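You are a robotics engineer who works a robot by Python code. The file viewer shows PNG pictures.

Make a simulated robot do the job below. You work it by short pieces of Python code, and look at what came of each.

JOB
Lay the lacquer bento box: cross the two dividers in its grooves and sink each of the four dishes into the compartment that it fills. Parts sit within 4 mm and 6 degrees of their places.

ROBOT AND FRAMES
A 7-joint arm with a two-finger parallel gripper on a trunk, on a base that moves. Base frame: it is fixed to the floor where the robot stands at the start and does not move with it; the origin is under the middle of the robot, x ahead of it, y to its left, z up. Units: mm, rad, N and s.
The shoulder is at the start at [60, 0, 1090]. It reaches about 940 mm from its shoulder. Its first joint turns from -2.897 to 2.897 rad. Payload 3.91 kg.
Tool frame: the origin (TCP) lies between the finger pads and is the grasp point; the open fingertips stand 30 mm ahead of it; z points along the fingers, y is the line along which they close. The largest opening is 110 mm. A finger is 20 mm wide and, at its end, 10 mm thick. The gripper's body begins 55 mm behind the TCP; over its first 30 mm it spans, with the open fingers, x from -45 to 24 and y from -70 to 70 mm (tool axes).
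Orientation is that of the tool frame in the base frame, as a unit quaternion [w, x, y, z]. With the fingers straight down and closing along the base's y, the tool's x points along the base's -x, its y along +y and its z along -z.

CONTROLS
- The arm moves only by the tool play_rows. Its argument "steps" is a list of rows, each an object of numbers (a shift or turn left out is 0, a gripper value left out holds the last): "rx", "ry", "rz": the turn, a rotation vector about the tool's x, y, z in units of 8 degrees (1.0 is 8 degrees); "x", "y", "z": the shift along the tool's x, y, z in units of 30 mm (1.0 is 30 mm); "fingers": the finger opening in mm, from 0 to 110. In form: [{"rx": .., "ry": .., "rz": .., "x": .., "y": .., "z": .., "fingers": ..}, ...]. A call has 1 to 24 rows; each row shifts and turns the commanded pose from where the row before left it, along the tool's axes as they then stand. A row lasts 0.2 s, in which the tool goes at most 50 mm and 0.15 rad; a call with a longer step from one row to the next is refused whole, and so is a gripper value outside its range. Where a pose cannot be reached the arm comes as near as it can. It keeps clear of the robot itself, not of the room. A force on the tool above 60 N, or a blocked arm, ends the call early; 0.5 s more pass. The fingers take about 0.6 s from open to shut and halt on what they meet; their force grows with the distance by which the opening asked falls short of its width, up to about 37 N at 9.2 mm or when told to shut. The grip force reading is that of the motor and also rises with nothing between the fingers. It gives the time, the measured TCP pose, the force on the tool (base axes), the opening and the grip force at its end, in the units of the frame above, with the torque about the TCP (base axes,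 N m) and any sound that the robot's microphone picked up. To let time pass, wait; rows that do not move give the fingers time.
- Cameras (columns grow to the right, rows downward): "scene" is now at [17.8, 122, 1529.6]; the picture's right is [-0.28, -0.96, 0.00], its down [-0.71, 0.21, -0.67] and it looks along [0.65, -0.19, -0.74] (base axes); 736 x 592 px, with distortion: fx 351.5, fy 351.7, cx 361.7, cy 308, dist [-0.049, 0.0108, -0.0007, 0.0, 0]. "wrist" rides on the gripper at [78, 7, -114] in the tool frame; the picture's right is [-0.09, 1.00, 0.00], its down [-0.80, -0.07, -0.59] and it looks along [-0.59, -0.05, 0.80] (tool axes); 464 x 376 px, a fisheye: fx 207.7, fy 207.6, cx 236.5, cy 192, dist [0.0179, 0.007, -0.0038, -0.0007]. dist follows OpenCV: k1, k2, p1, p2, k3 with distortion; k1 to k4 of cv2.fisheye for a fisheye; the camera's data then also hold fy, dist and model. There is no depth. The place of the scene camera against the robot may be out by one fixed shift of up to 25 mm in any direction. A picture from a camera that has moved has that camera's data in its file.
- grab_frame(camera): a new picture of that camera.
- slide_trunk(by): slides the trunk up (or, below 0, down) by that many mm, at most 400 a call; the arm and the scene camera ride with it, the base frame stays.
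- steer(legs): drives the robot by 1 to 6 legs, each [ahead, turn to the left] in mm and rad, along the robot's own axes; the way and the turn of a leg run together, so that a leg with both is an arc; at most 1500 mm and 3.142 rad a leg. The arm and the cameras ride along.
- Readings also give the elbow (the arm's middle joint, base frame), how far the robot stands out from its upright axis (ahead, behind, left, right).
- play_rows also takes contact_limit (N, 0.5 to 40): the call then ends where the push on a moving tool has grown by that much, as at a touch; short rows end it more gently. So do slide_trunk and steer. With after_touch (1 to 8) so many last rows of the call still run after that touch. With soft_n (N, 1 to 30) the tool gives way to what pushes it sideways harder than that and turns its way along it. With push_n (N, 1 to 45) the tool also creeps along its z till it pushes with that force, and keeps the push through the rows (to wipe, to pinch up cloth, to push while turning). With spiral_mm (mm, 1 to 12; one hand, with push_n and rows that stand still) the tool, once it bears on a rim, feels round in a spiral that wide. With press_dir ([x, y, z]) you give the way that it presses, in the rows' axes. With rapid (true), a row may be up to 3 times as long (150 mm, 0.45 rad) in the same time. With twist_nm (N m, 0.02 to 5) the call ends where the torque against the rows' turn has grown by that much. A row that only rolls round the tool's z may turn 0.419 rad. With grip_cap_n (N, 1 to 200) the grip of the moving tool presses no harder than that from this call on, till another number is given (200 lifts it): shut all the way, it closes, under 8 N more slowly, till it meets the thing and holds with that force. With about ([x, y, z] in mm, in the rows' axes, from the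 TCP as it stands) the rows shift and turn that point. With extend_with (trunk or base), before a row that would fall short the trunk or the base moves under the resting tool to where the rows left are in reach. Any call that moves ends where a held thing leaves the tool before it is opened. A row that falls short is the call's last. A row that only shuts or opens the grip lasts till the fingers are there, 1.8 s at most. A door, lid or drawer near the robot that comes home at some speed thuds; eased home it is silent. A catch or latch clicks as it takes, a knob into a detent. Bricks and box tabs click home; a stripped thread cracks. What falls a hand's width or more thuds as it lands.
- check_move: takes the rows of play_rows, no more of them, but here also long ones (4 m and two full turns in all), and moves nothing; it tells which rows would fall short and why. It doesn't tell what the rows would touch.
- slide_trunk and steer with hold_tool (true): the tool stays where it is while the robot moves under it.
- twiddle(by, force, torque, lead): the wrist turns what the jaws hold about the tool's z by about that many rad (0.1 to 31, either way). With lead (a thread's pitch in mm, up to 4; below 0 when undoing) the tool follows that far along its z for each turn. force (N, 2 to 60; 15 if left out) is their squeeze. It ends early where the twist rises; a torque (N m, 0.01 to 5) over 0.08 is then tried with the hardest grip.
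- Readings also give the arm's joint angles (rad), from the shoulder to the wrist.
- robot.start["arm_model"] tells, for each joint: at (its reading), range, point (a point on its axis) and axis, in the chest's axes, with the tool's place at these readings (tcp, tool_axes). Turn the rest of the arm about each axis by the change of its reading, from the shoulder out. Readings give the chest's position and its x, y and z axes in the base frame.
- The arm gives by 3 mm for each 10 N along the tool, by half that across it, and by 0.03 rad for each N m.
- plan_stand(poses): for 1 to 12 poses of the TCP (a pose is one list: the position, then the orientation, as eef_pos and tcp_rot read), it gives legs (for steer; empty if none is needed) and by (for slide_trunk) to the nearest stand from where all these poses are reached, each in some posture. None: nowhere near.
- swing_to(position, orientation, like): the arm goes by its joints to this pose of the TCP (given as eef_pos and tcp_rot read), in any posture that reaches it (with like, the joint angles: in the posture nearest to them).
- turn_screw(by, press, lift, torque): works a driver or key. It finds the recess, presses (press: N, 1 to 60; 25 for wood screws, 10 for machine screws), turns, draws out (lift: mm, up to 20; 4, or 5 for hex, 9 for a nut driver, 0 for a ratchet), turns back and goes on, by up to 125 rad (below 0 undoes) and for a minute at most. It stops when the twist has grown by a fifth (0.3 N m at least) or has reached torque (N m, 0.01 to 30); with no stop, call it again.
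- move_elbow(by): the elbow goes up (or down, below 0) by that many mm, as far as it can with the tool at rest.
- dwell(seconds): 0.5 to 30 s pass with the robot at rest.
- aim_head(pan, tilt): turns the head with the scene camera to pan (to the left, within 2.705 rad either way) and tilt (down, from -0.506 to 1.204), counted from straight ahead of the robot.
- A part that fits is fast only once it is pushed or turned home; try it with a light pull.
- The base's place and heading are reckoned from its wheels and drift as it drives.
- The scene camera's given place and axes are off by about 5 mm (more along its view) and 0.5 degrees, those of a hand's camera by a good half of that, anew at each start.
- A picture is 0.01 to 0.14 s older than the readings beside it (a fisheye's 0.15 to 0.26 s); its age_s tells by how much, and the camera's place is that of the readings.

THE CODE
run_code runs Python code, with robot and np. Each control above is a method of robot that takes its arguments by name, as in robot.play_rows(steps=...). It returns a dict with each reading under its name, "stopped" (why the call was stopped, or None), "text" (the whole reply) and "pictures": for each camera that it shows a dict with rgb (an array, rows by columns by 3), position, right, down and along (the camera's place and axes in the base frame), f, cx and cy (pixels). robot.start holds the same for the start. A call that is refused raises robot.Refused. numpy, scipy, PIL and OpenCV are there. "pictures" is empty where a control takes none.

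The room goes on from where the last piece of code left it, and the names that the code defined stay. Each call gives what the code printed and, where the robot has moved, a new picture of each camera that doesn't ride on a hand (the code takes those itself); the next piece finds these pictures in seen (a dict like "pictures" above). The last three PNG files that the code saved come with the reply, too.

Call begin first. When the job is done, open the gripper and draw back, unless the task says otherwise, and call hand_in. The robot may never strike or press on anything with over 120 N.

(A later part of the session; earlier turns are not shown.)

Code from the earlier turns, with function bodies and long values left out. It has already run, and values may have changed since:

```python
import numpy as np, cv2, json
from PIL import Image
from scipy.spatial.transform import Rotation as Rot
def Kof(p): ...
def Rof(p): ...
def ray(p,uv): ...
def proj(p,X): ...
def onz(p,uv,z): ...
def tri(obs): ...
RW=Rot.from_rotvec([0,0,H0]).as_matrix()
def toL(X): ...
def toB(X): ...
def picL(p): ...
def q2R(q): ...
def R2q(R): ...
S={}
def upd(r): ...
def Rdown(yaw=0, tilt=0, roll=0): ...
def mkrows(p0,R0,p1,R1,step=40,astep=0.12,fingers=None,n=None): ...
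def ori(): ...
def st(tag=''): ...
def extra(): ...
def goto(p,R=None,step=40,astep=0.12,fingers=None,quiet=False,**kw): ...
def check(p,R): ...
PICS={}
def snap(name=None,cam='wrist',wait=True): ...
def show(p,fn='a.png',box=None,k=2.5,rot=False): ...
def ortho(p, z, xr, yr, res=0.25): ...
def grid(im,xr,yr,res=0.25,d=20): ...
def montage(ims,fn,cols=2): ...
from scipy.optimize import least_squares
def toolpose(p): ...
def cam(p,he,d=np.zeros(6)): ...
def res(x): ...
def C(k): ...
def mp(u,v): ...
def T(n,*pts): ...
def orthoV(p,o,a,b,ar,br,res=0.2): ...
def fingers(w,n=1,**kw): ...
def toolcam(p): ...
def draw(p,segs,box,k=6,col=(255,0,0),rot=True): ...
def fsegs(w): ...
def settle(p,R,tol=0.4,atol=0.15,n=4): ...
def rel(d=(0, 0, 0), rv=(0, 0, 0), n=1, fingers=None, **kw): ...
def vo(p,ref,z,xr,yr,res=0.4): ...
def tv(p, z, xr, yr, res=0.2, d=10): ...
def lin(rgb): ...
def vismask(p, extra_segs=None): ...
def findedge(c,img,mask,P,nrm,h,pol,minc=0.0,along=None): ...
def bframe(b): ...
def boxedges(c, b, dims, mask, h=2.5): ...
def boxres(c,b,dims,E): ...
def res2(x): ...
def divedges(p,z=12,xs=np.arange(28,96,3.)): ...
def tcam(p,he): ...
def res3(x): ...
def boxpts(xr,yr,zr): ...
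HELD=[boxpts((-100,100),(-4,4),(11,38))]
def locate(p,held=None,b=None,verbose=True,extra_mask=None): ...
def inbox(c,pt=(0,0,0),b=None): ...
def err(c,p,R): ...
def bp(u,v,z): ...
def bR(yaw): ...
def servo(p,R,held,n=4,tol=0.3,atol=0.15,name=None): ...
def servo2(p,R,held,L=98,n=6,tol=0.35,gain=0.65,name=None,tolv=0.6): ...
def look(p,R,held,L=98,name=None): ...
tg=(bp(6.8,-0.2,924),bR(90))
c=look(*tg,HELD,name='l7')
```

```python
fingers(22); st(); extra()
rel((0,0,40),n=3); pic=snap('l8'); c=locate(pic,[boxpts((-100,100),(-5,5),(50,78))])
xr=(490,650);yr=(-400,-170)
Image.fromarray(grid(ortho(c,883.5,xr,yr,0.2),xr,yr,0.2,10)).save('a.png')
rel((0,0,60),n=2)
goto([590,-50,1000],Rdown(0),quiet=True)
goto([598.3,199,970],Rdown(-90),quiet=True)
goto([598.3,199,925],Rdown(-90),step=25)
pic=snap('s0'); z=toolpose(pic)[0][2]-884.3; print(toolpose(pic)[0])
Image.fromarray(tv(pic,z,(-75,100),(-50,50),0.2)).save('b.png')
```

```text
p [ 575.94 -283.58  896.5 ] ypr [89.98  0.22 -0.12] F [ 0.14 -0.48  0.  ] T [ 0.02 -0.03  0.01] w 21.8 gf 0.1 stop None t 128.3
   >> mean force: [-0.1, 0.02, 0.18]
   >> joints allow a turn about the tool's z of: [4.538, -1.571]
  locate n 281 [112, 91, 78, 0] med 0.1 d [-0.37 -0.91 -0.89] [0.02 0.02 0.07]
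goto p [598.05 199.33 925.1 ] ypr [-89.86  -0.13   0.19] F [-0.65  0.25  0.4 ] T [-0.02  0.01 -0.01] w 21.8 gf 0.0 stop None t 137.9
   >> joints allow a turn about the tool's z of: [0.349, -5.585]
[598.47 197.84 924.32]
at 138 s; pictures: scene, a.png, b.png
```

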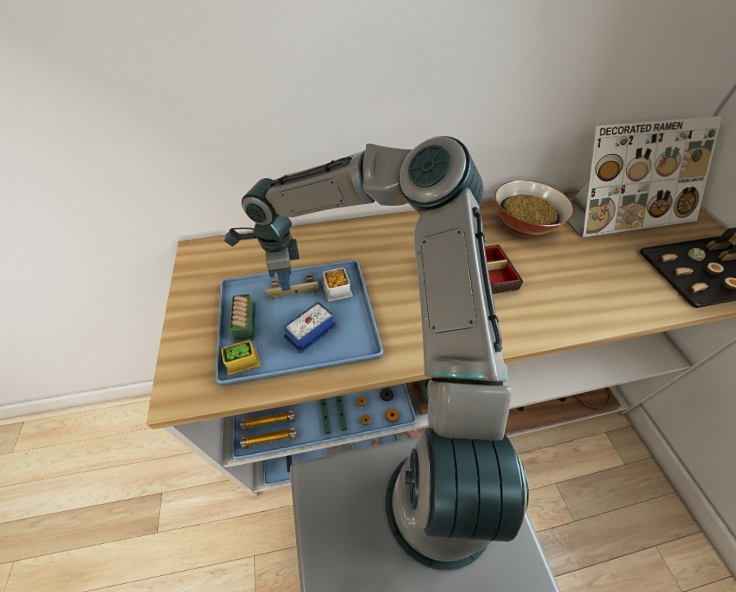

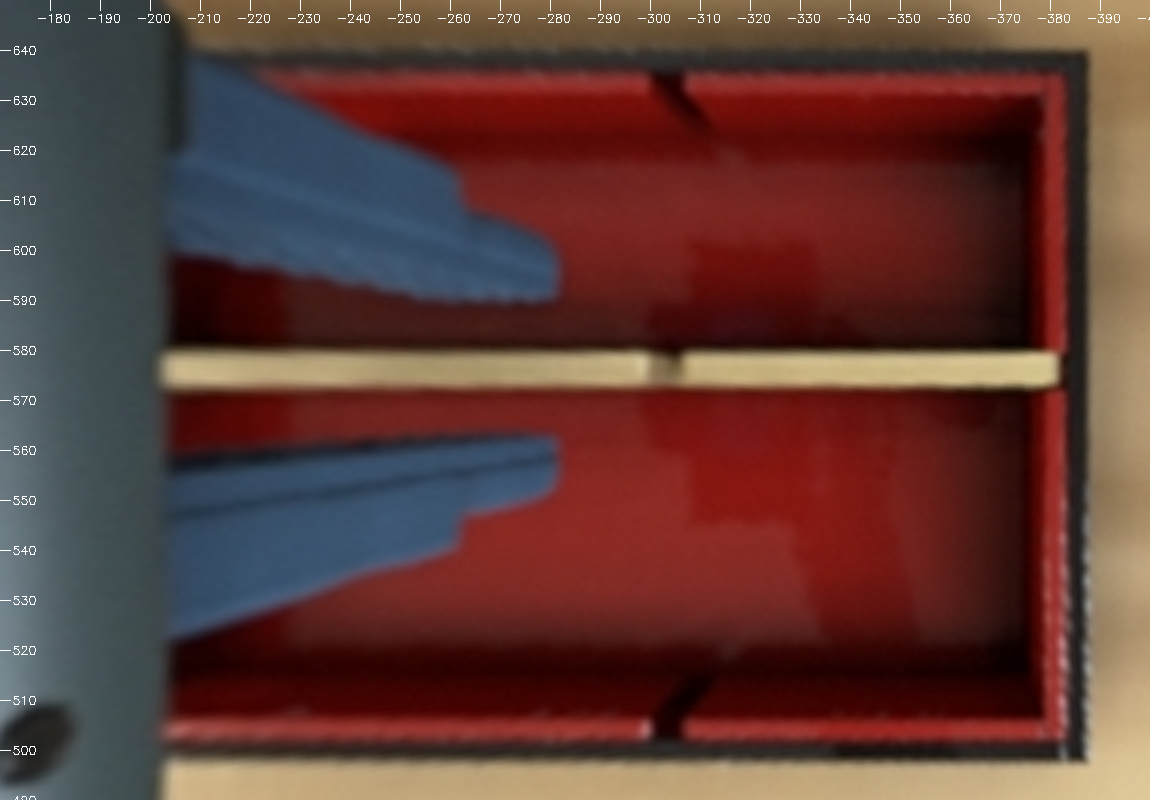

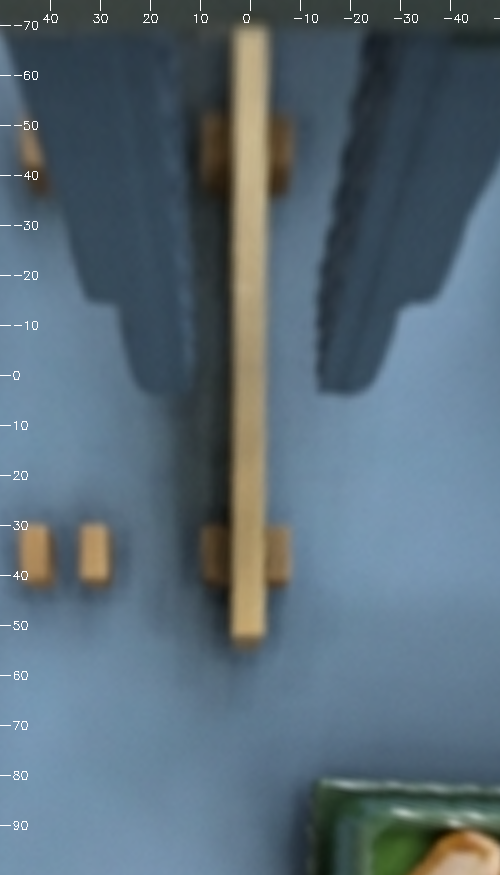

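```python
rel((0.2,0,-28),n=3,contact_limit=5); st(); extra()
fingers(0); st(); extra()
pa=snap('s1')
rel((0,0,15),n=2,contact_limit=8); st(); extra()
rel((0,0,85),n=3); st(); extra()
goto([590,0,1000],Rdown(-45),quiet=True)
goto(bp(-12.8,-20.3,970),bR(0))
pb=snap('s2')
montage([tv(pa,12,(-45,75),(-25,25),0.125,5),tv(pb,12,(-45,75),(-25,25),0.125,5)],'a.png'); show(pb,'b.png',rot=True,k=2)
DE=divedges(pb,12,np.arange(20,50,2.)); P=onz(toolcam(pb),DE[:,1:],12)
for sg in(-1,1): print(sg,np.polyfit(P[DE[:,0]==sg,0]-35,P[DE[:,0]==sg,1],1)*[100,1])
```

```text
p [599.46 197.41 897.3 ] ypr [-89.86   0.03   0.16] F [-0.31 -0.53 -0.8 ] T [-0.02 -0.02  0.02] w 21.8 gf 0.1 stop None t 139.9
   >> joints allow a turn about the tool's z of: [0.349, -5.585]
 p [598.35 198.15 896.  ] ypr [-89.86  -0.06   0.09] F [-0.09  0.04  0.3 ] T [ 0.01 -0.03  0.01] w 4.7 gf 27.4 stop None t 140.9
   >> mean force: [0.19, 0.06, 0.12]
   >> joints allow a turn about the tool's z of: [0.349, -5.585]
 p [600.17 197.88 911.4 ] ypr [-89.86  -0.06   0.09] F [0.35 0.08 0.  ] T [-0.01  0.   -0.02] w 4.7 gf 27.3 stop None t 142.5
   >> joints allow a turn about the tool's z of: [0.349, -5.585]
 p [599.5  196.11 997.9 ] ypr [-89.86  -0.06   0.09] F [0.4  0.49 0.7 ] T [ 0.    0.   -0.03] w 4.7 gf 27.4 stop None t 143.6
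   >> joints allow a turn about the tool's z of: [0.349, -5.585]
goto p [ 557.19 -302.24  970.9 ] ypr [-0.18  0.02  0.11] F [ 0.01 -0.54 -0.1 ] T [-0.02  0.03  0.  ] w 4.7 gf 27.8 stop None t 147.4
   >> joints allow a turn about the tool's z of: [3.142, -3.142]
-1 [ 0.06 -3.51]
1 [1.3  2.74]
at 148 s; pictures: scene, a.png, b.png
```

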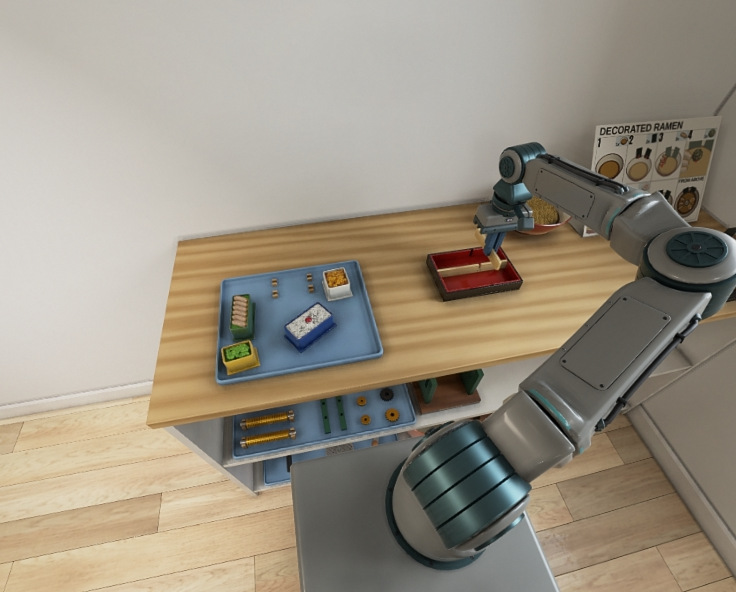

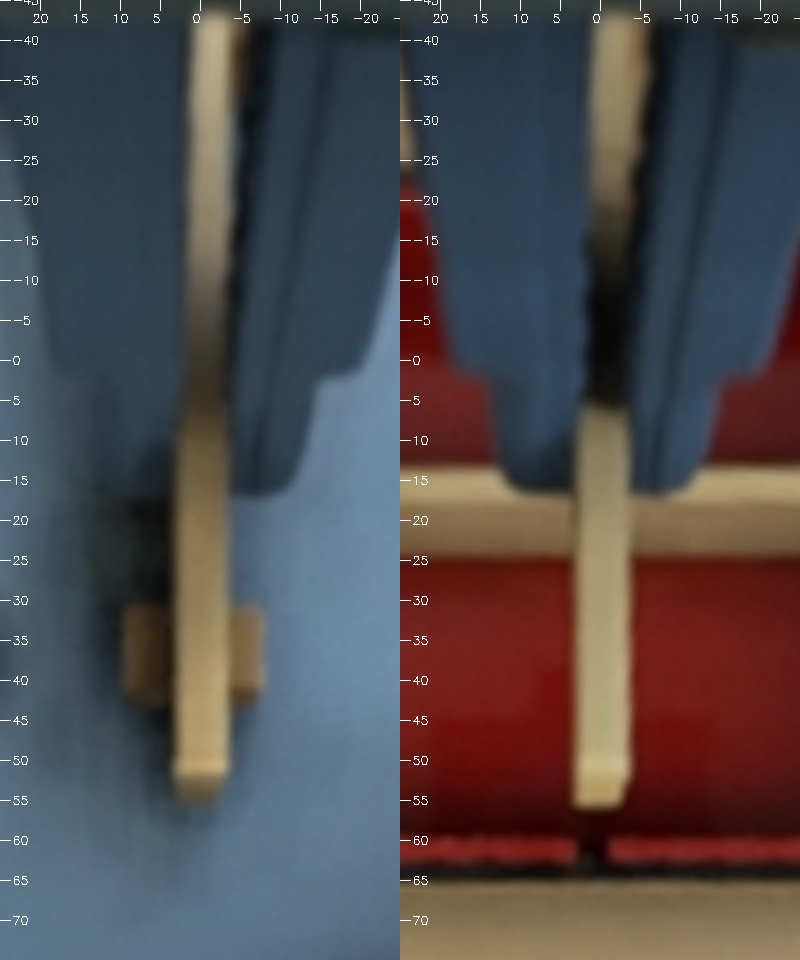

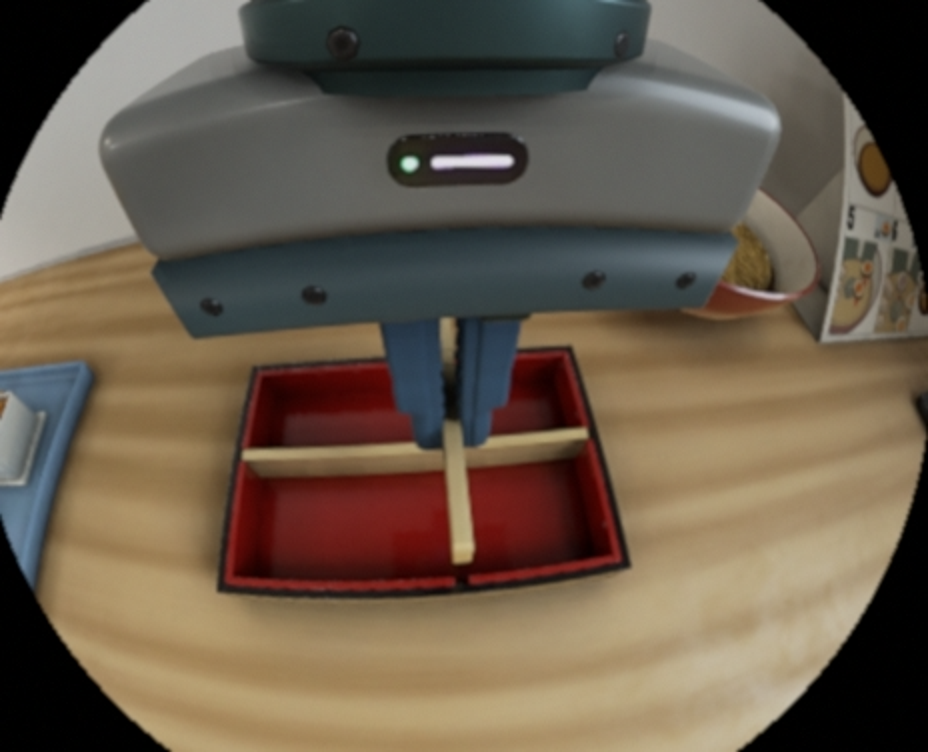

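```python
HELD=[boxpts((-80,54),(-4,4),(11,38))]
c=locate(PICS['s2'],HELD); d,rv=err(c,bp(-12.8,-19.85,935),bR(0)); print(d,rv); rel(d,rv)
tg=(bp(-12.8,-19.85,924.5),bR(0))
c=servo2(*tg,HELD,L=70,n=5,tol=0.45,tolv=0.45,name='s3')
print(inbox(c,(51.7,-0.3,37)),inbox(c,(-20.2,-0.3,37)),inbox(c,(-78.3,-0.3,37))); st()
show(PICS['s3'],'b.png',rot=True,k=2)
```

```text
locate n 274 [59, 59, 78, 78] med 0.1 d [-0.56  0.53 -0.31] [-0.03  0.03  0.06]
[ -0.79  -1.45 -35.1 ] [ 0.2  -0.11  0.06]
err [ 0.81  0.5  -9.96] [-0.32  0.03 -0.39] worst 0.92
err [-0.24  0.61 -0.36] [0.22 0.01 0.14] worst 0.78
err [-0.24  0.66 -0.45] [ 0.22 -0.01  0.13] worst 0.82
err [ 0.46 -0.48 -0.3 ] [ 0.24 -0.03  0.11] worst 0.61
err [ 0.48 -0.47 -0.28] [ 0.24 -0.05  0.13] worst 0.63
err [-0.41  0.87 -0.09] [ 0.23 -0.06 -0.39] worst 1.34
[-64.12 -21.51   3.89] [  7.78 -21.03   3.82] [ 65.88 -20.64   3.77]
 p [ 557.15 -304.04  927.4 ] ypr [0.29 0.04 0.23] F [ 0.47 -0.18  0.2 ] T [ 0.   -0.02  0.  ] w 4.7 gf 27.7 stop None t 153.5
at 154 s; pictures: scene, b.png
```

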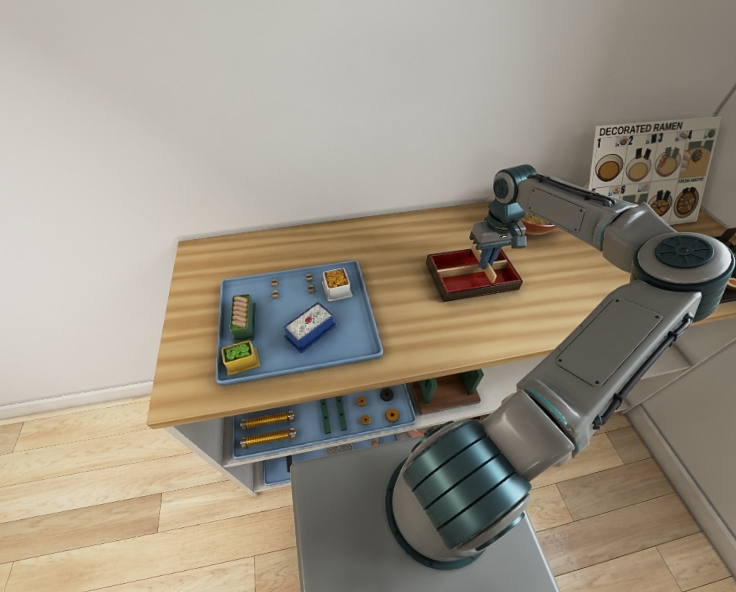

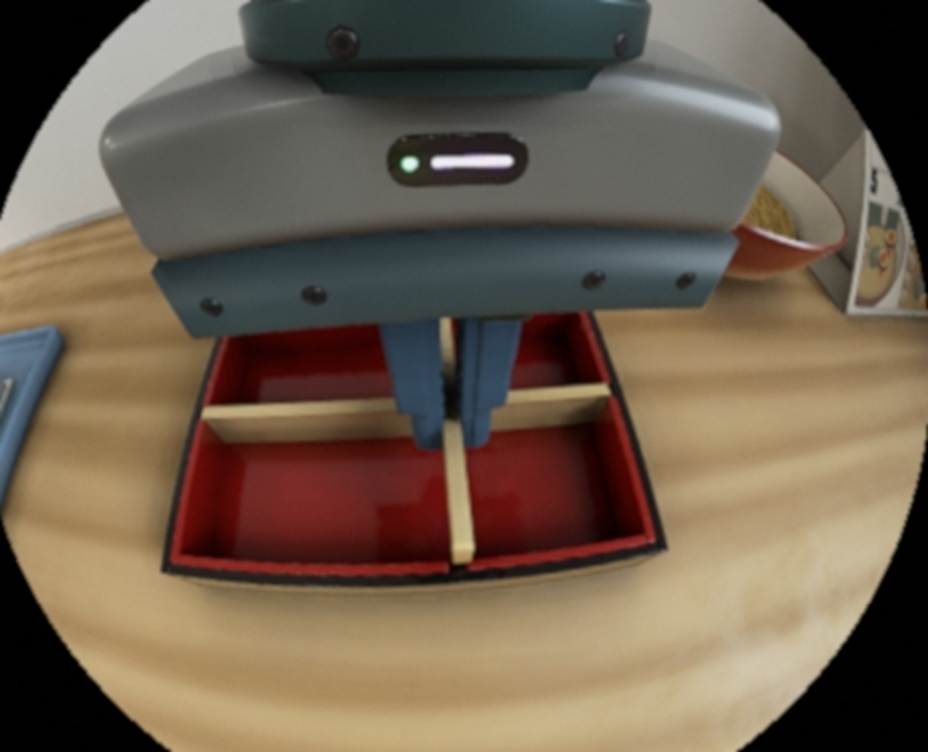

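```python
rel((0.1,0.5,0),(0,0,-0.25)); c=look(*tg,HELD,70,name='s3')
print(inbox(c,(51.7,-0.3,37)),inbox(c,(-20.2,-0.3,37)),inbox(c,(-78.3,-0.3,37))); st()
Image.fromarray(tv(PICS['s3'],39,(-45,75),(-25,25),0.125,5)).save('a.png')
```

```text
err [-0.67 -0.19  0.01] [ 0.23 -0.07  0.13] worst 0.34
[-63.87 -20.     3.8 ] [  8.03 -20.16   3.71] [ 66.13 -20.29   3.64]
 p [ 556.36 -302.46  926.  ] ypr [-0.29  0.04  0.23] F [-0.4   0.36  0.4 ] T [ 0.    0.06 -0.03] w 4.7 gf 27.7 stop None t 154.5
at 154 s; pictures: scene, a.png
```

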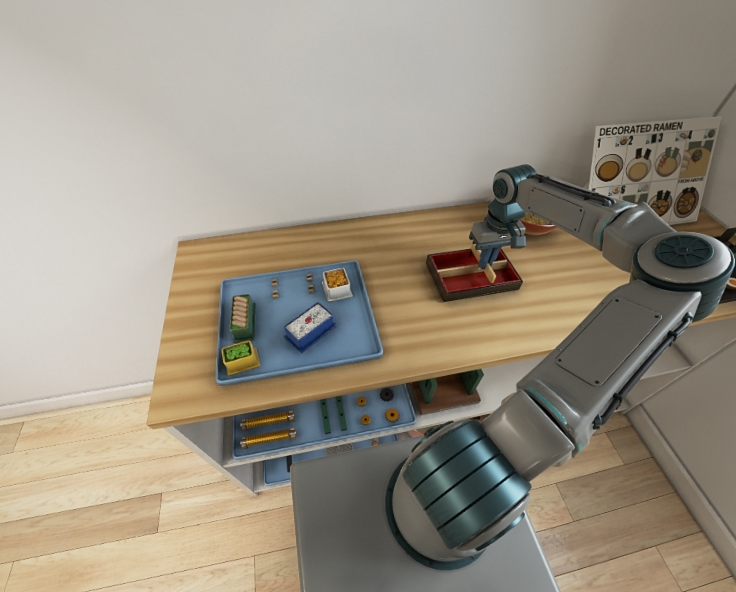

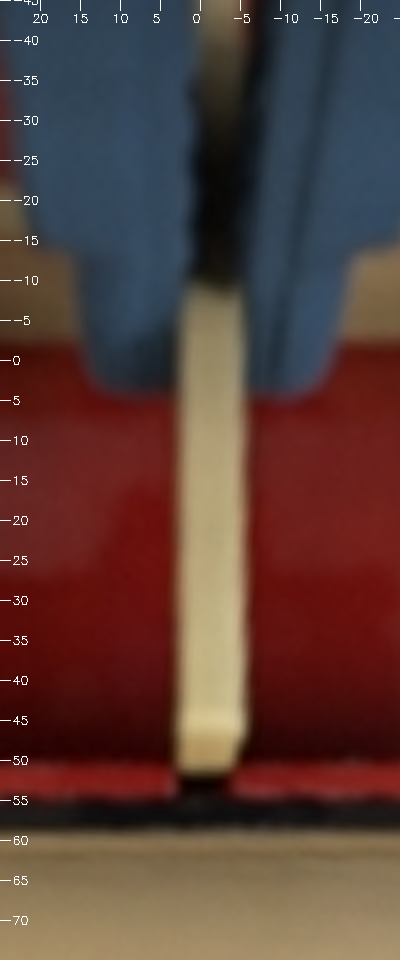

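```python
rel((0,0,-10),n=8,contact_limit=3); st(); extra()
c=look(*tg,HELD,70,name='s4'); print(inbox(c,(51.7,-0.3,37)),inbox(c,(-20.2,-0.3,37)),inbox(c,(-78.3,-0.3,37))); extra(); st()
show(PICS['s4'],'b.png',rot=True,k=2)
```

```text
p [ 557.28 -303.13  921.8 ] ypr [-0.29  0.04  0.23] F [-1.15 -1.06  0.5 ] T [0.   0.01 0.02] w 4.7 gf 27.5 stop stopped in row 5: the force on the tool changed by as much as was asked; the commanded pose now lies on the row's line, as far along as the tool got t 156.0
   >> joints allow a turn about the tool's z of: [3.142, -3.142]
   >> stopped in row 5: the force on the tool changed by as much as was asked; the commanded pose now lies on the row's line, as far along as the tool got
err [-0.65  0.18  4.1 ] [ 0.28 -0.07  0.1 ] worst 0.28
[-63.89 -20.42  -0.29] [  8.01 -20.54  -0.37] [ 66.11 -20.64  -0.43]
   >> mean force: [-0.65, -0.27, 0.1]
 p [ 557.7  -302.86  921.1 ] ypr [-0.29  0.06  0.34] F [-0.   -0.85  1.1 ] T [-0.02 -0.05 -0.02] w 4.7 gf 27.4 stop None t 156.5
at 157 s; pictures: scene, b.png
```

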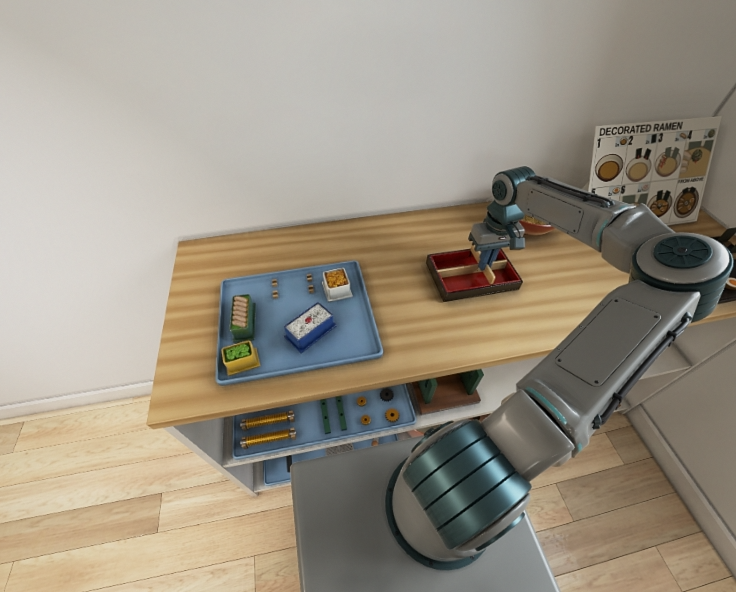

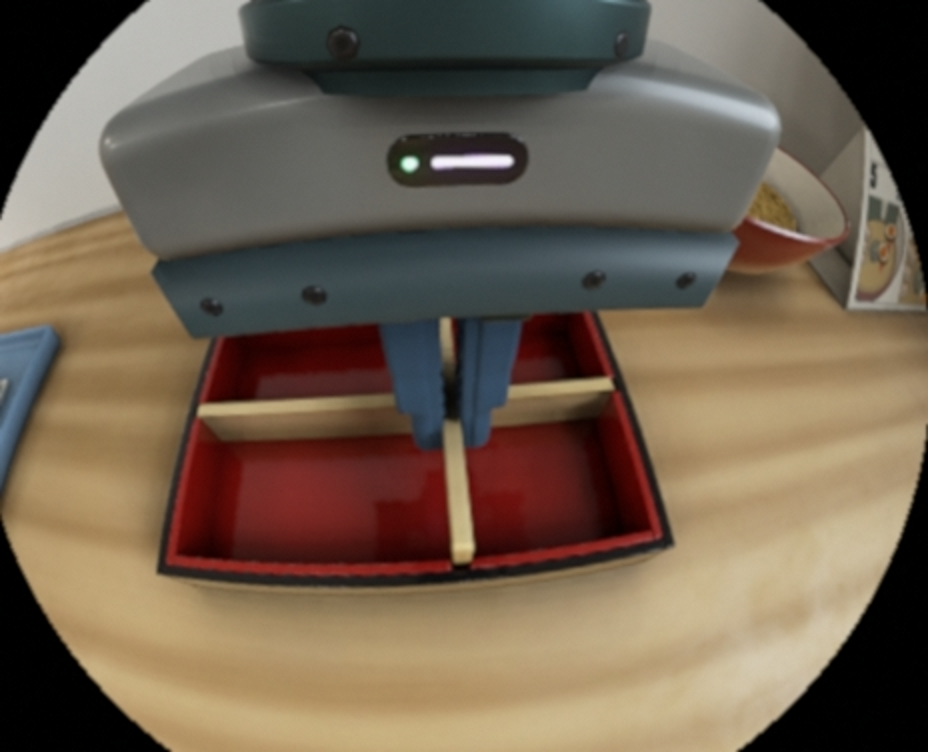

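```python
rel((0,0,1.5)); rel((-0.85,0.3,0))
c=look(*tg,HELD,70,name='s4'); print(inbox(c,(51.7,-0.3,37)),inbox(c,(-20.2,-0.3,37)),inbox(c,(-78.3,-0.3,37)))
dt=inbox(c,(-20.2,-0.3,37))
if abs(dt[0]-7.2)<0.5 and abs(dt[1]+20.1)<0.45:
    rel((0,0,-8),n=8,contact_limit=3); st(); extra()
    c=look(*tg,HELD,70,name='s4'); print(inbox(c,(51.7,-0.3,37)),inbox(c,(-20.2,-0.3,37)),inbox(c,(-78.3,-0.3,37))); extra(); st()
show(PICS['s4'],'b.png',rot=True,k=2)
```

```text
err [ 0.47 -0.28  2.57] [ 0.17 -0.06  0.1 ] worst 0.41
[-65.01 -19.89   1.23] [  6.89 -20.02   1.16] [ 64.99 -20.12   1.1 ]
 p [ 555.74 -303.51  915.1 ] ypr [-0.18  0.04  0.23] F [-0.21 -0.56  0.6 ] T [ 0.01 -0.    0.  ] w 4.7 gf 26.9 stop None t 160.1
   >> joints allow a turn about the tool's z of: [3.142, -3.142]
err [ 0.28 -0.36 10.31] [ 0.17 -0.12  0.12] worst 0.54
[-64.86 -19.79  -6.45] [  7.04 -19.94  -6.6 ] [ 65.14 -20.07  -6.72]
   >> mean force: [-0.48, -0.02, -0.2]
 p [ 555.78 -303.42  915.1 ] ypr [-0.18  0.15  0.2 ] F [ 0.14 -0.48  0.6 ] T [ 0.06  0.04 -0.01] w 4.7 gf 27.4 stop None t 160.6
at 161 s; pictures: scene, b.png
```

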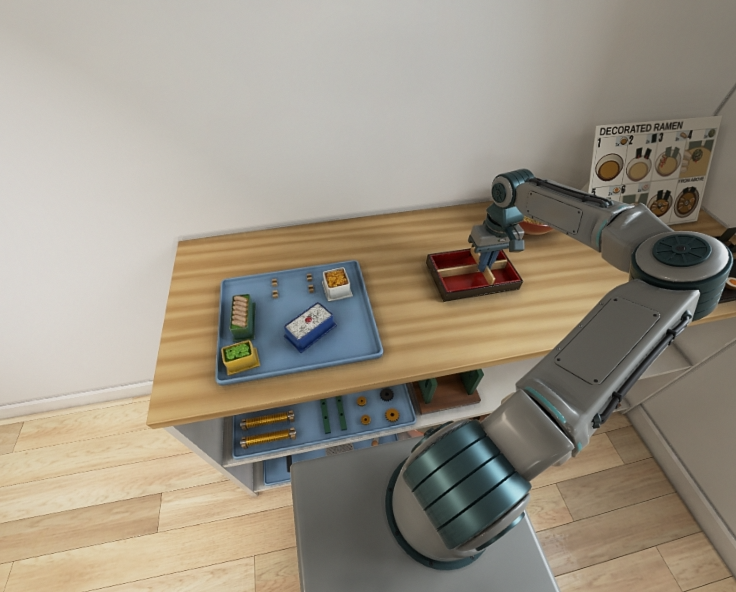

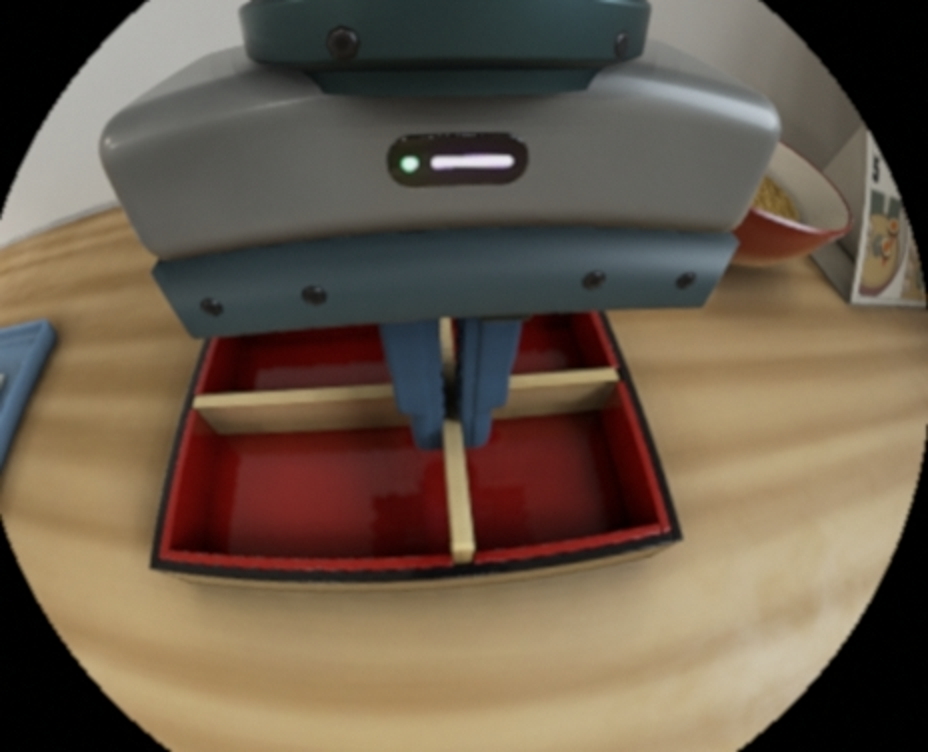

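```python
rel((0,0,-22),n=22,contact_limit=4); st(); extra()
c=look(*tg,HELD,70,name='s5'); print(c['tp'],inbox(c,(51.7,-0.3,37)),inbox(c,(-20.2,-0.3,37)),inbox(c,(-78.3,-0.3,37))); extra(); st()
show(PICS['s5'],'b.png',rot=True,k=2)
```

```text
p [ 556.54 -302.53  895.1 ] ypr [-0.18  0.04  0.23] F [-0.64  0.56  0.  ] T [-0.03  0.01  0.02] w 4.7 gf 27.4 stop stopped in row 22: the force on the tool changed by as much as was asked; the commanded pose now lies on the row's line, as far along as the tool got t 165.7
   >> joints allow a turn about the tool's z of: [3.142, -3.142]
   >> stopped in row 22: the force on the tool changed by as much as was asked; the commanded pose now lies on the row's line, as far along as the tool got
err [ 0.43 -0.28 29.76] [0.19 0.01 0.13] worst 0.53
[ 555.6  -302.77  894.74] [-64.93 -19.88 -26.02] [  6.97 -20.03 -26.01] [ 65.07 -20.16 -26.  ]
   >> mean force: [-0.27, -0.27, 0.3]
 p [ 556.54 -302.53  895.1 ] ypr [-0.18  0.04  0.23] F [-0.53  0.31  0.5 ] T [-0.01 -0.04  0.02] w 4.7 gf 27.8 stop None t 166.2
at 166 s; pictures: scene, b.png
```

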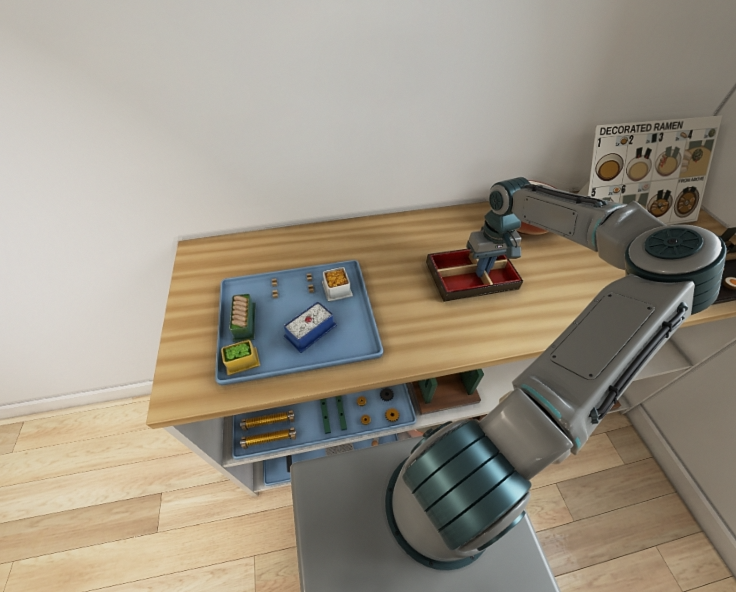

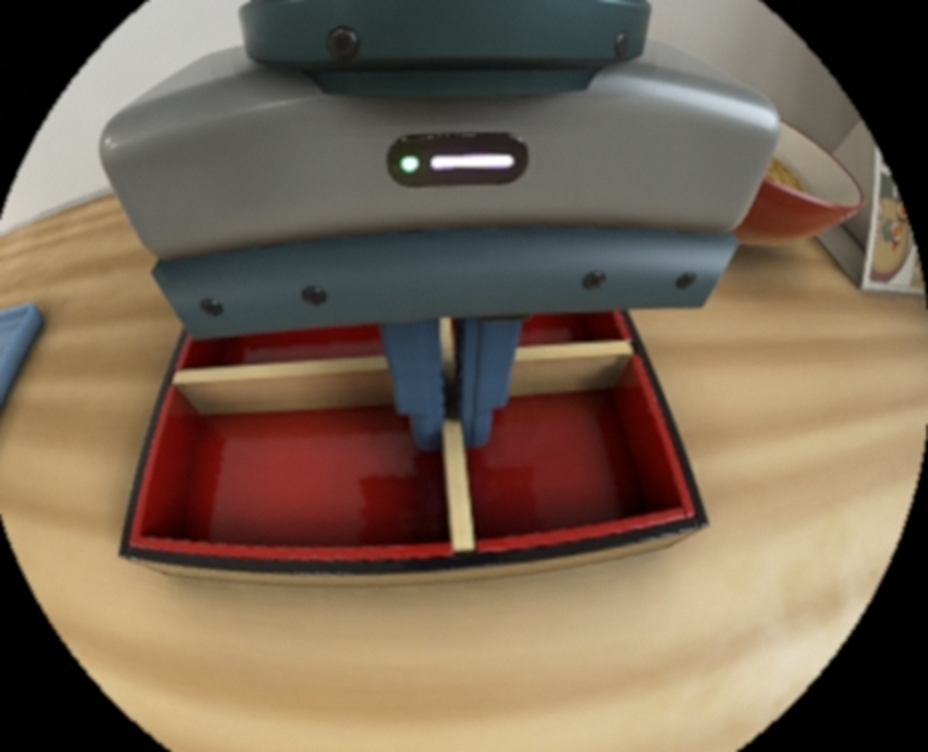

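```python
fingers(22); st(); extra()
rel((0,0,60),n=3); fingers(110)
goto([625,-283,975],Rdown(0),quiet=True)
pic=snap('x0'); c=locate(pic)
xr=(490,650);yr=(-400,-170)
Image.fromarray(grid(ortho(c,883.3,xr,yr,0.2),xr,yr,0.2,10)).save('a.png')
goto([600,0,1000],Rdown(0),quiet=True)
goto([640,80,975],Rdown(0),quiet=True); snap('w0')
goto([580,80,975],Rdown(0),quiet=True); snap('w1')
goto([530,160,975],Rdown(0),quiet=True); snap('u0')
goto([590,300,975],Rdown(0),quiet=True); snap('g0'); print(S['p'],S['r']['joint angles'])
goto([480,300,975],Rdown(0),quiet=True); snap('y0'); print(S['p'],S['r']['joint angles'])
montage([cv2.resize(PICS[k]['rgb'][::-1,::-1][140:],None,fx=1.7,fy=1.7,interpolation=cv2.INTER_CUBIC) for k in('w0','w1','u0','g0','y0')],'b.png')
```

```text
p [ 556.6  -302.66  895.  ] ypr [-0.18  0.04  0.23] F [-0.28  0.11  0.8 ] T [-0.03  0.01 -0.01] w 22.1 gf 0.1 stop None t 166.7
   >> mean force: [0.08, -0.06, 0.16]
   >> joints allow a turn about the tool's z of: [3.142, -3.142]
  locate n 381 [122, 107, 74, 78] med 0.13 d [ 0.18  0.53 -0.22] [ 0.02 -0.01  0.07]
[569.75 254.37 974.9 ] [-2.862, -1.333, -1.595, 1.546, -1.34, 1.553, 1.264]
[539.98 267.81 976.7 ] [-2.861, -1.386, -1.524, 1.632, -1.382, 1.6, 1.361]
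at 180 s; pictures: scene, a.png, b.png
```

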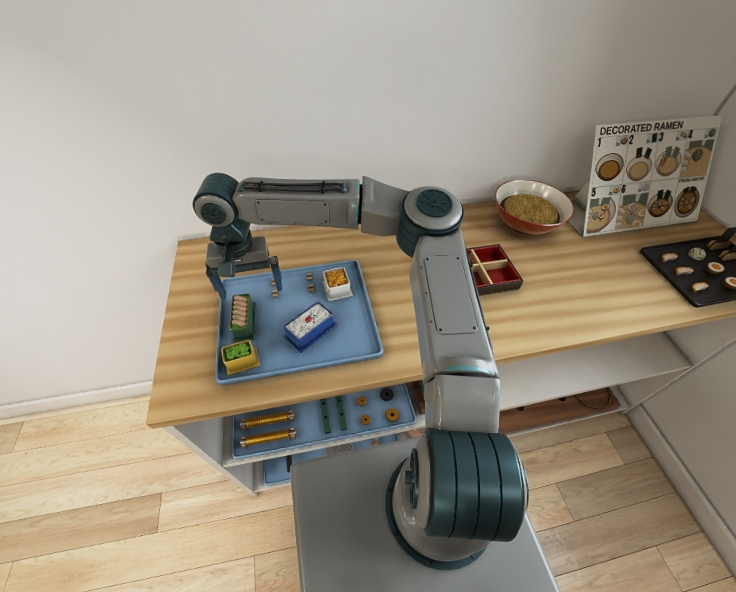

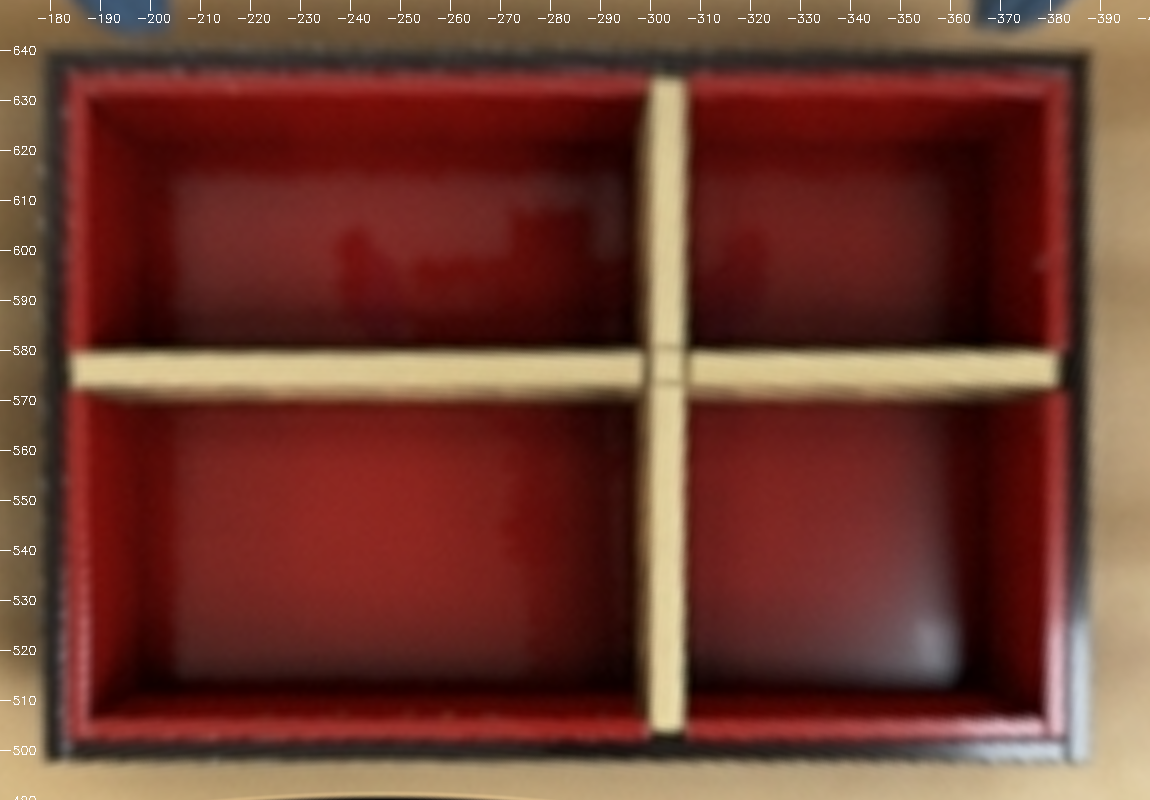

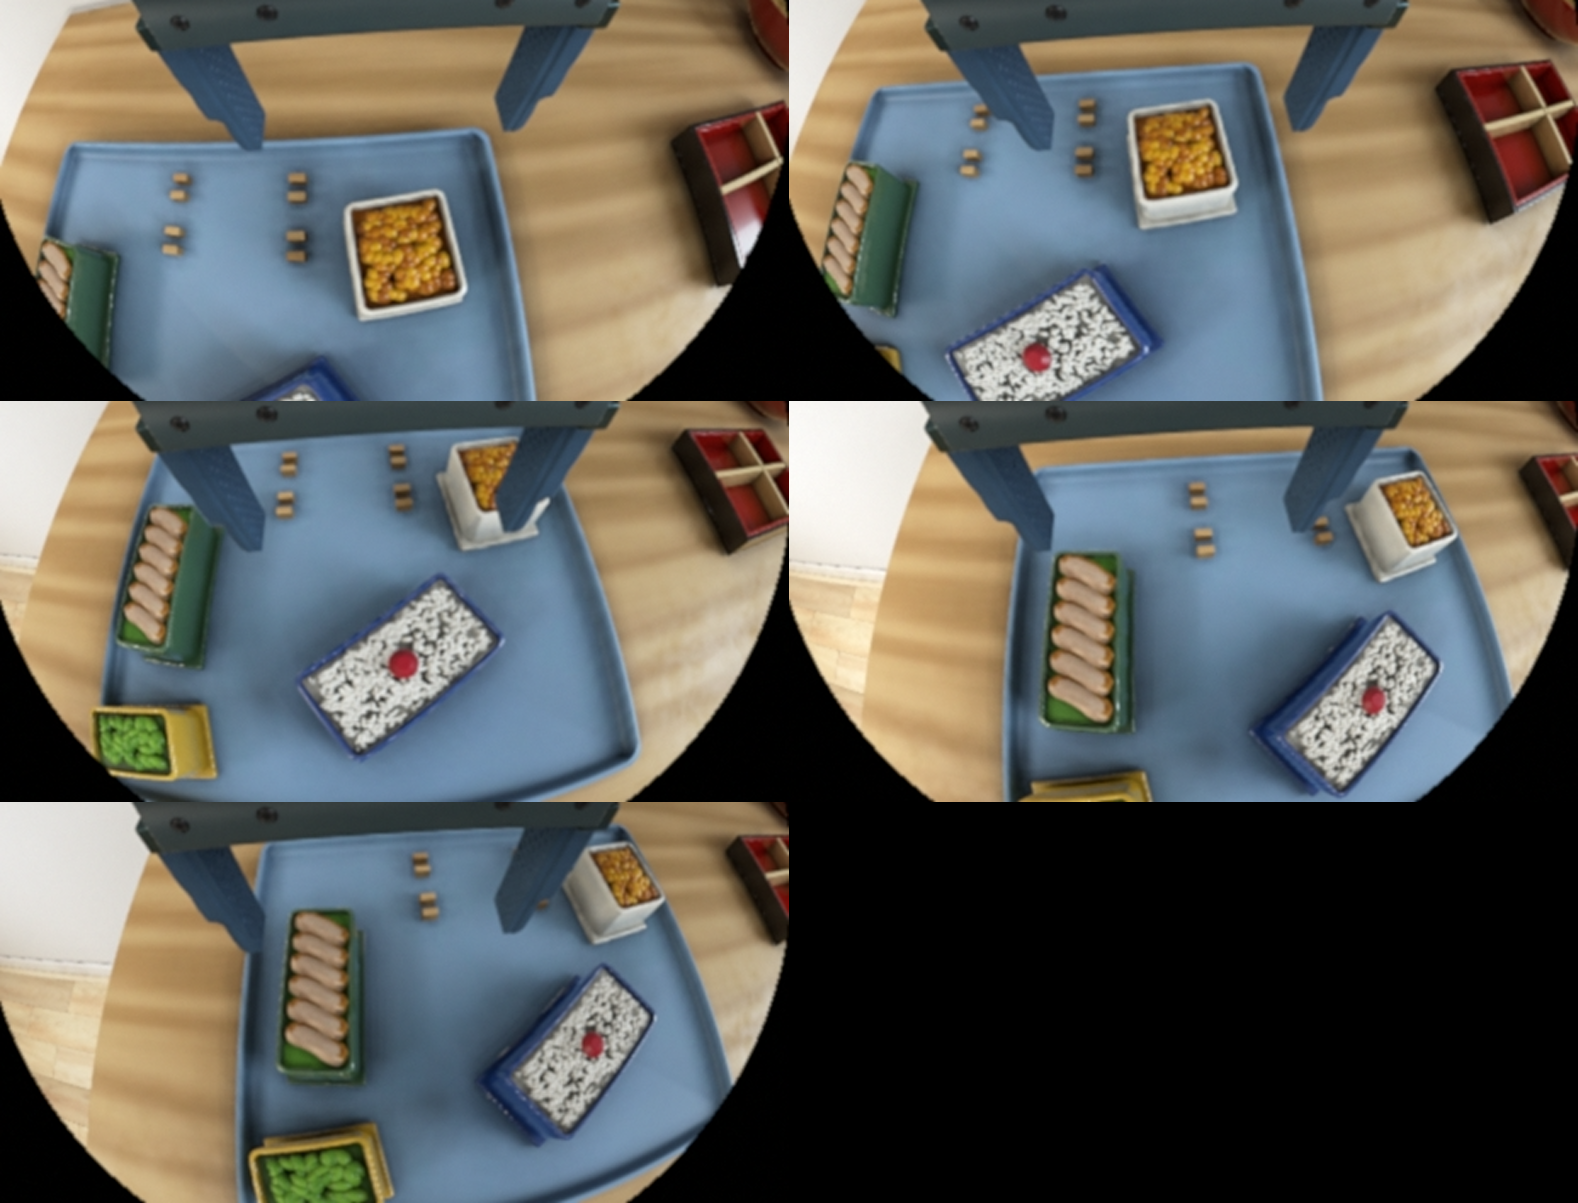

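```python
AM=robot.start['arm_model']
def fk(q,full=False):
    R=np.eye(3);t=np.zeros(3);pts=[]
    for i in range(7):
        pt=np.array(AM['point'][i]);Ri=Rot.from_rotvec(np.array(AM['axis'][i])*(q[i]-AM['at'][i])).as_matrix()
        pts.append(R@pt+t); t=R@(pt-Ri@pt)+t;R=R@Ri
    p=R@np.array(AM['tcp'])+t+[0,0,1090]; Rt=R@np.array(AM['tool_axes']).T
    return (p,Rt,np.array(pts)+[0,0,1090]) if full else (p,Rt)
def ik(p,R,q0,w3=30):
    def f(q):
        a,b=fk(q); return np.r_[a-p,300*Rot.from_matrix(b.T@R).as_rotvec(),0.1*(q[2]-q0[2])*w3]
    lo,hi=np.array(AM['range']).T
    s=least_squares(f,np.clip(q0,lo+.01,hi-.01),bounds=(lo,hi)); return s.x,s.cost
rel((0,0,100),n=3); st(); extra()
goto([420,60,1130],Rdown(0)); print(S['r']['joint angles'],S['r']['elbow']); print(fk(S['r']['joint angles'])[0])
for P_ in([420,60,1130],[590,300,975],[430,300,920],[600,-340,920]):
    print(P_,ik(np.array(P_),Rdown(0),np.array([0,0.5,0,1.6,0,1,0.])))
```

```text
p [ 539.19  266.3  1065.6 ] ypr [-0.07  0.03 -0.47] F [ 1.04 -0.07 -1.  ] T [0.04 0.05 0.03] w 110.0 gf 0.0 stop None t 180.7
   >> out of reach, approached as far as the arm can: row 3 (row 3: joint 1 at its end (1 is at the shoulder); short by 11.0 mm and 0.0 rad)
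   >> joints allow a turn about the tool's z of: [1.745, -4.189]
goto p [ 418.08   58.67 1129.9 ] ypr [-0.07 -0.38 -0.16] F [0.12 0.6  0.  ] T [ 0.02  0.02 -0.02] w 110.0 gf 0.1 stop None t 182.5
   >> joints allow a turn about the tool's z of: [4.014, -4.363]
[-2.133, -1.047, -1.169, 2.082, -0.929, 1.616, 1.199] [577.4, -332.7, 1291.4]
[ 416.83   60.83 1128.39]
[420, 60, 1130] (array([-0.17,  0.01,  0.  ,  2.07,  0.  ,  1.07,  0.17]), np.float64(6.074258268572712e-24))
[590, 300, 975] (array([-0.52,  0.78,  0.  ,  1.36,  0.  ,  1.01,  0.52]), np.float64(3.7444054418988484e-27))
[430, 300, 920] (array([-0.68,  0.58,  0.  ,  1.93,  0.  ,  0.63,  0.68]), np.float64(1.1304956765403712e-25))
[600, -340, 920] (array([ 0.56,  0.93, -0.  ,  1.24,  0.  ,  0.98, -0.56]), np.float64(6.682063921146243e-26))
at 182 s; pictures: scene
```

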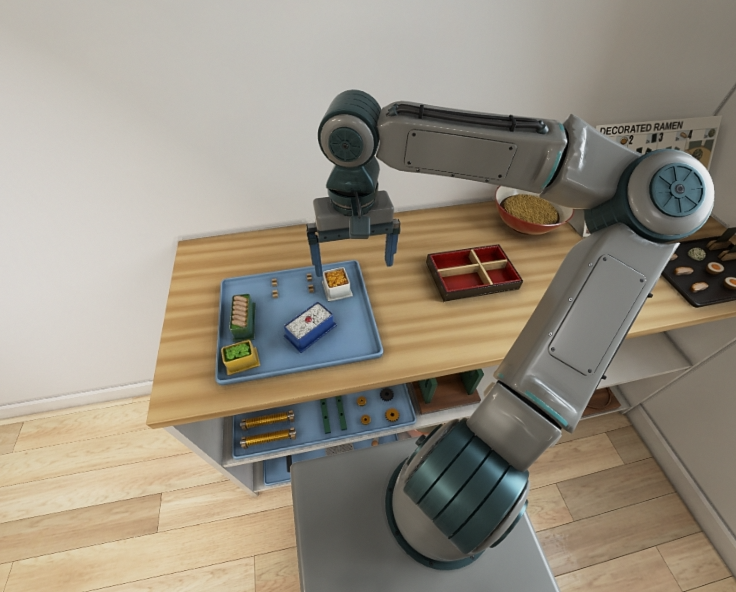

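```python
q0=np.array(S['r']['joint angles']); P_=np.array([470,0,1130.]); q1,_=ik(P_,Rdown(0),np.array([0,0.2,0,1.9,0,1,0.])); print(q1)
for s in np.linspace(0,1,9):
    a,b,pts=fk(q0+(q1-q0)*s,True); print(a,pts[3])
try:
    r=upd(robot.swing_to(position=[float(v) for v in toB(P_)],orientation=R2q(RW@Rdown(0)),like=[float(v) for v in q1])); st(); extra(); print(r['joint angles'])
except robot.Refused as e: print('refused',e)
```

```text
[-0.    0.12  0.    1.93  0.    1.09  0.  ]
[ 416.83   60.83 1128.39] [ 260.87 -253.6  1292.95]
[ 402.53   23.92 1188.9 ] [ 174.1  -263.99 1341.3 ]
[ 382.6     7.62 1234.71] [  96.07 -242.12 1383.17]
[ 368.65    9.37 1262.21] [  38.66 -195.19 1417.6 ]
[ 368.43   21.09 1269.48] [   9.56 -134.54 1443.89]
[ 383.67   32.48 1256.65] [  11.03  -73.42 1461.61]
[ 410.43   34.89 1226.01] [  39.65  -24.64 1470.61]
[ 441.54   23.92 1181.87] [  87.15    1.74 1470.98]
[ 470.   -0. 1130.] [ 142.      0.03 1463.04]
 p [ 469.81   -0.02 1129.8 ] ypr [ 0.07 -0.11  0.02] F [-0.94 -0.5   0.7 ] T [-0.02 -0.03  0.  ] w 110.0 gf 0.0 stop None t 187.4
[-0.086, 0.113, -0.089, 1.943, 0.012, 1.086, -0.009]
at 187 s; pictures: scene
```

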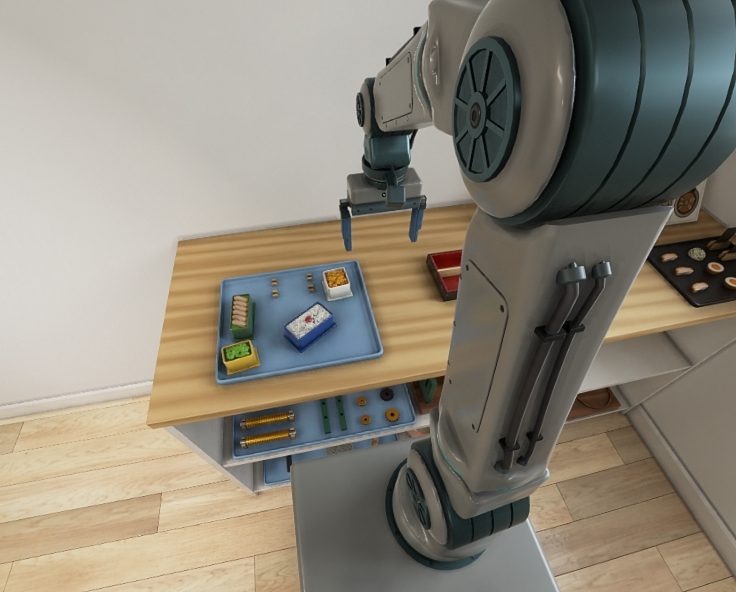

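```python
goto([560,100,1030],Rdown(0),quiet=True)
goto([590,305,975],Rdown(0)); snap('g1'); print(S['r']['joint angles'])
goto([490,305,975],Rdown(0)); snap('y1'); print(S['r']['joint angles'])
goto([440,290,975],Rdown(0)); snap('y2'); print(S['r']['joint angles'])
goto([425,330,975],Rdown(90)); snap('y3'); print(S['r']['joint angles'])
def om(keys,z,cx,cy,hx,hy,res=0.25):
    xr=(cx-hx,cx+hx);yr=(cy-hy,cy+hy); return [grid(ortho(C(k),z,xr,yr,res),xr,yr,res,10) for k in keys]
montage(om(['w0','w1','g0','t1'],905,588,78,50,50)+om(['y1','y2','y3','t4'],905,420,305,50,50),'a.png',4)
montage(om(['g1','y0','t4','y1'],905,525,302,70,40)+om(['u0','g0','t5','t6'],905,472,155,70,65,0.33),'b.png',4)
```

```text
goto p [589.71 304.66 973.8 ] ypr [ 0.07 -0.09  0.13] F [ 0.37 -0.14  0.1 ] T [ 0.01 -0.01 -0.02] w 110.0 gf 0.1 stop None t 190.7
   >> joints allow a turn about the tool's z of: [2.967, -4.014]
[-0.48, 0.782, 0.07, 1.354, -0.059, 1.007, 0.562]
goto p [489.69 303.82 975.2 ] ypr [ 0.05  0.07 -0.25] F [ 0.78 -0.19  0.3 ] T [ 0.03  0.01 -0.02] w 110.0 gf 0.1 stop None t 192.3
   >> joints allow a turn about the tool's z of: [3.142, -4.363]
[-0.559, 0.586, 0.079, 1.717, -0.052, 0.843, 0.66]
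goto p [439.51 289.72 977.2 ] ypr [-0.07 -0.34  0.06] F [-0.74 -1.11 -0.2 ] T [ 0.02 -0.01 -0.04] w 110.0 gf 0.0 stop None t 193.5
   >> joints allow a turn about the tool's z of: [3.316, -4.538]
[-0.595, 0.483, 0.08, 1.901, -0.056, 0.757, 0.707]
goto p [427.38 329.3  972.1 ] ypr [89.98 -0.04  0.25] F [ 0.2   0.24 -0.6 ] T [-0.04 -0.01 -0.04] w 110.0 gf 0.0 stop None t 197.3
   >> joints allow a turn about the tool's z of: [4.712, -2.967]
[-0.384, 0.559, 0.456, 1.852, -0.333, 0.803, -0.553]
at 198 s; pictures: scene, a.png, b.png
```

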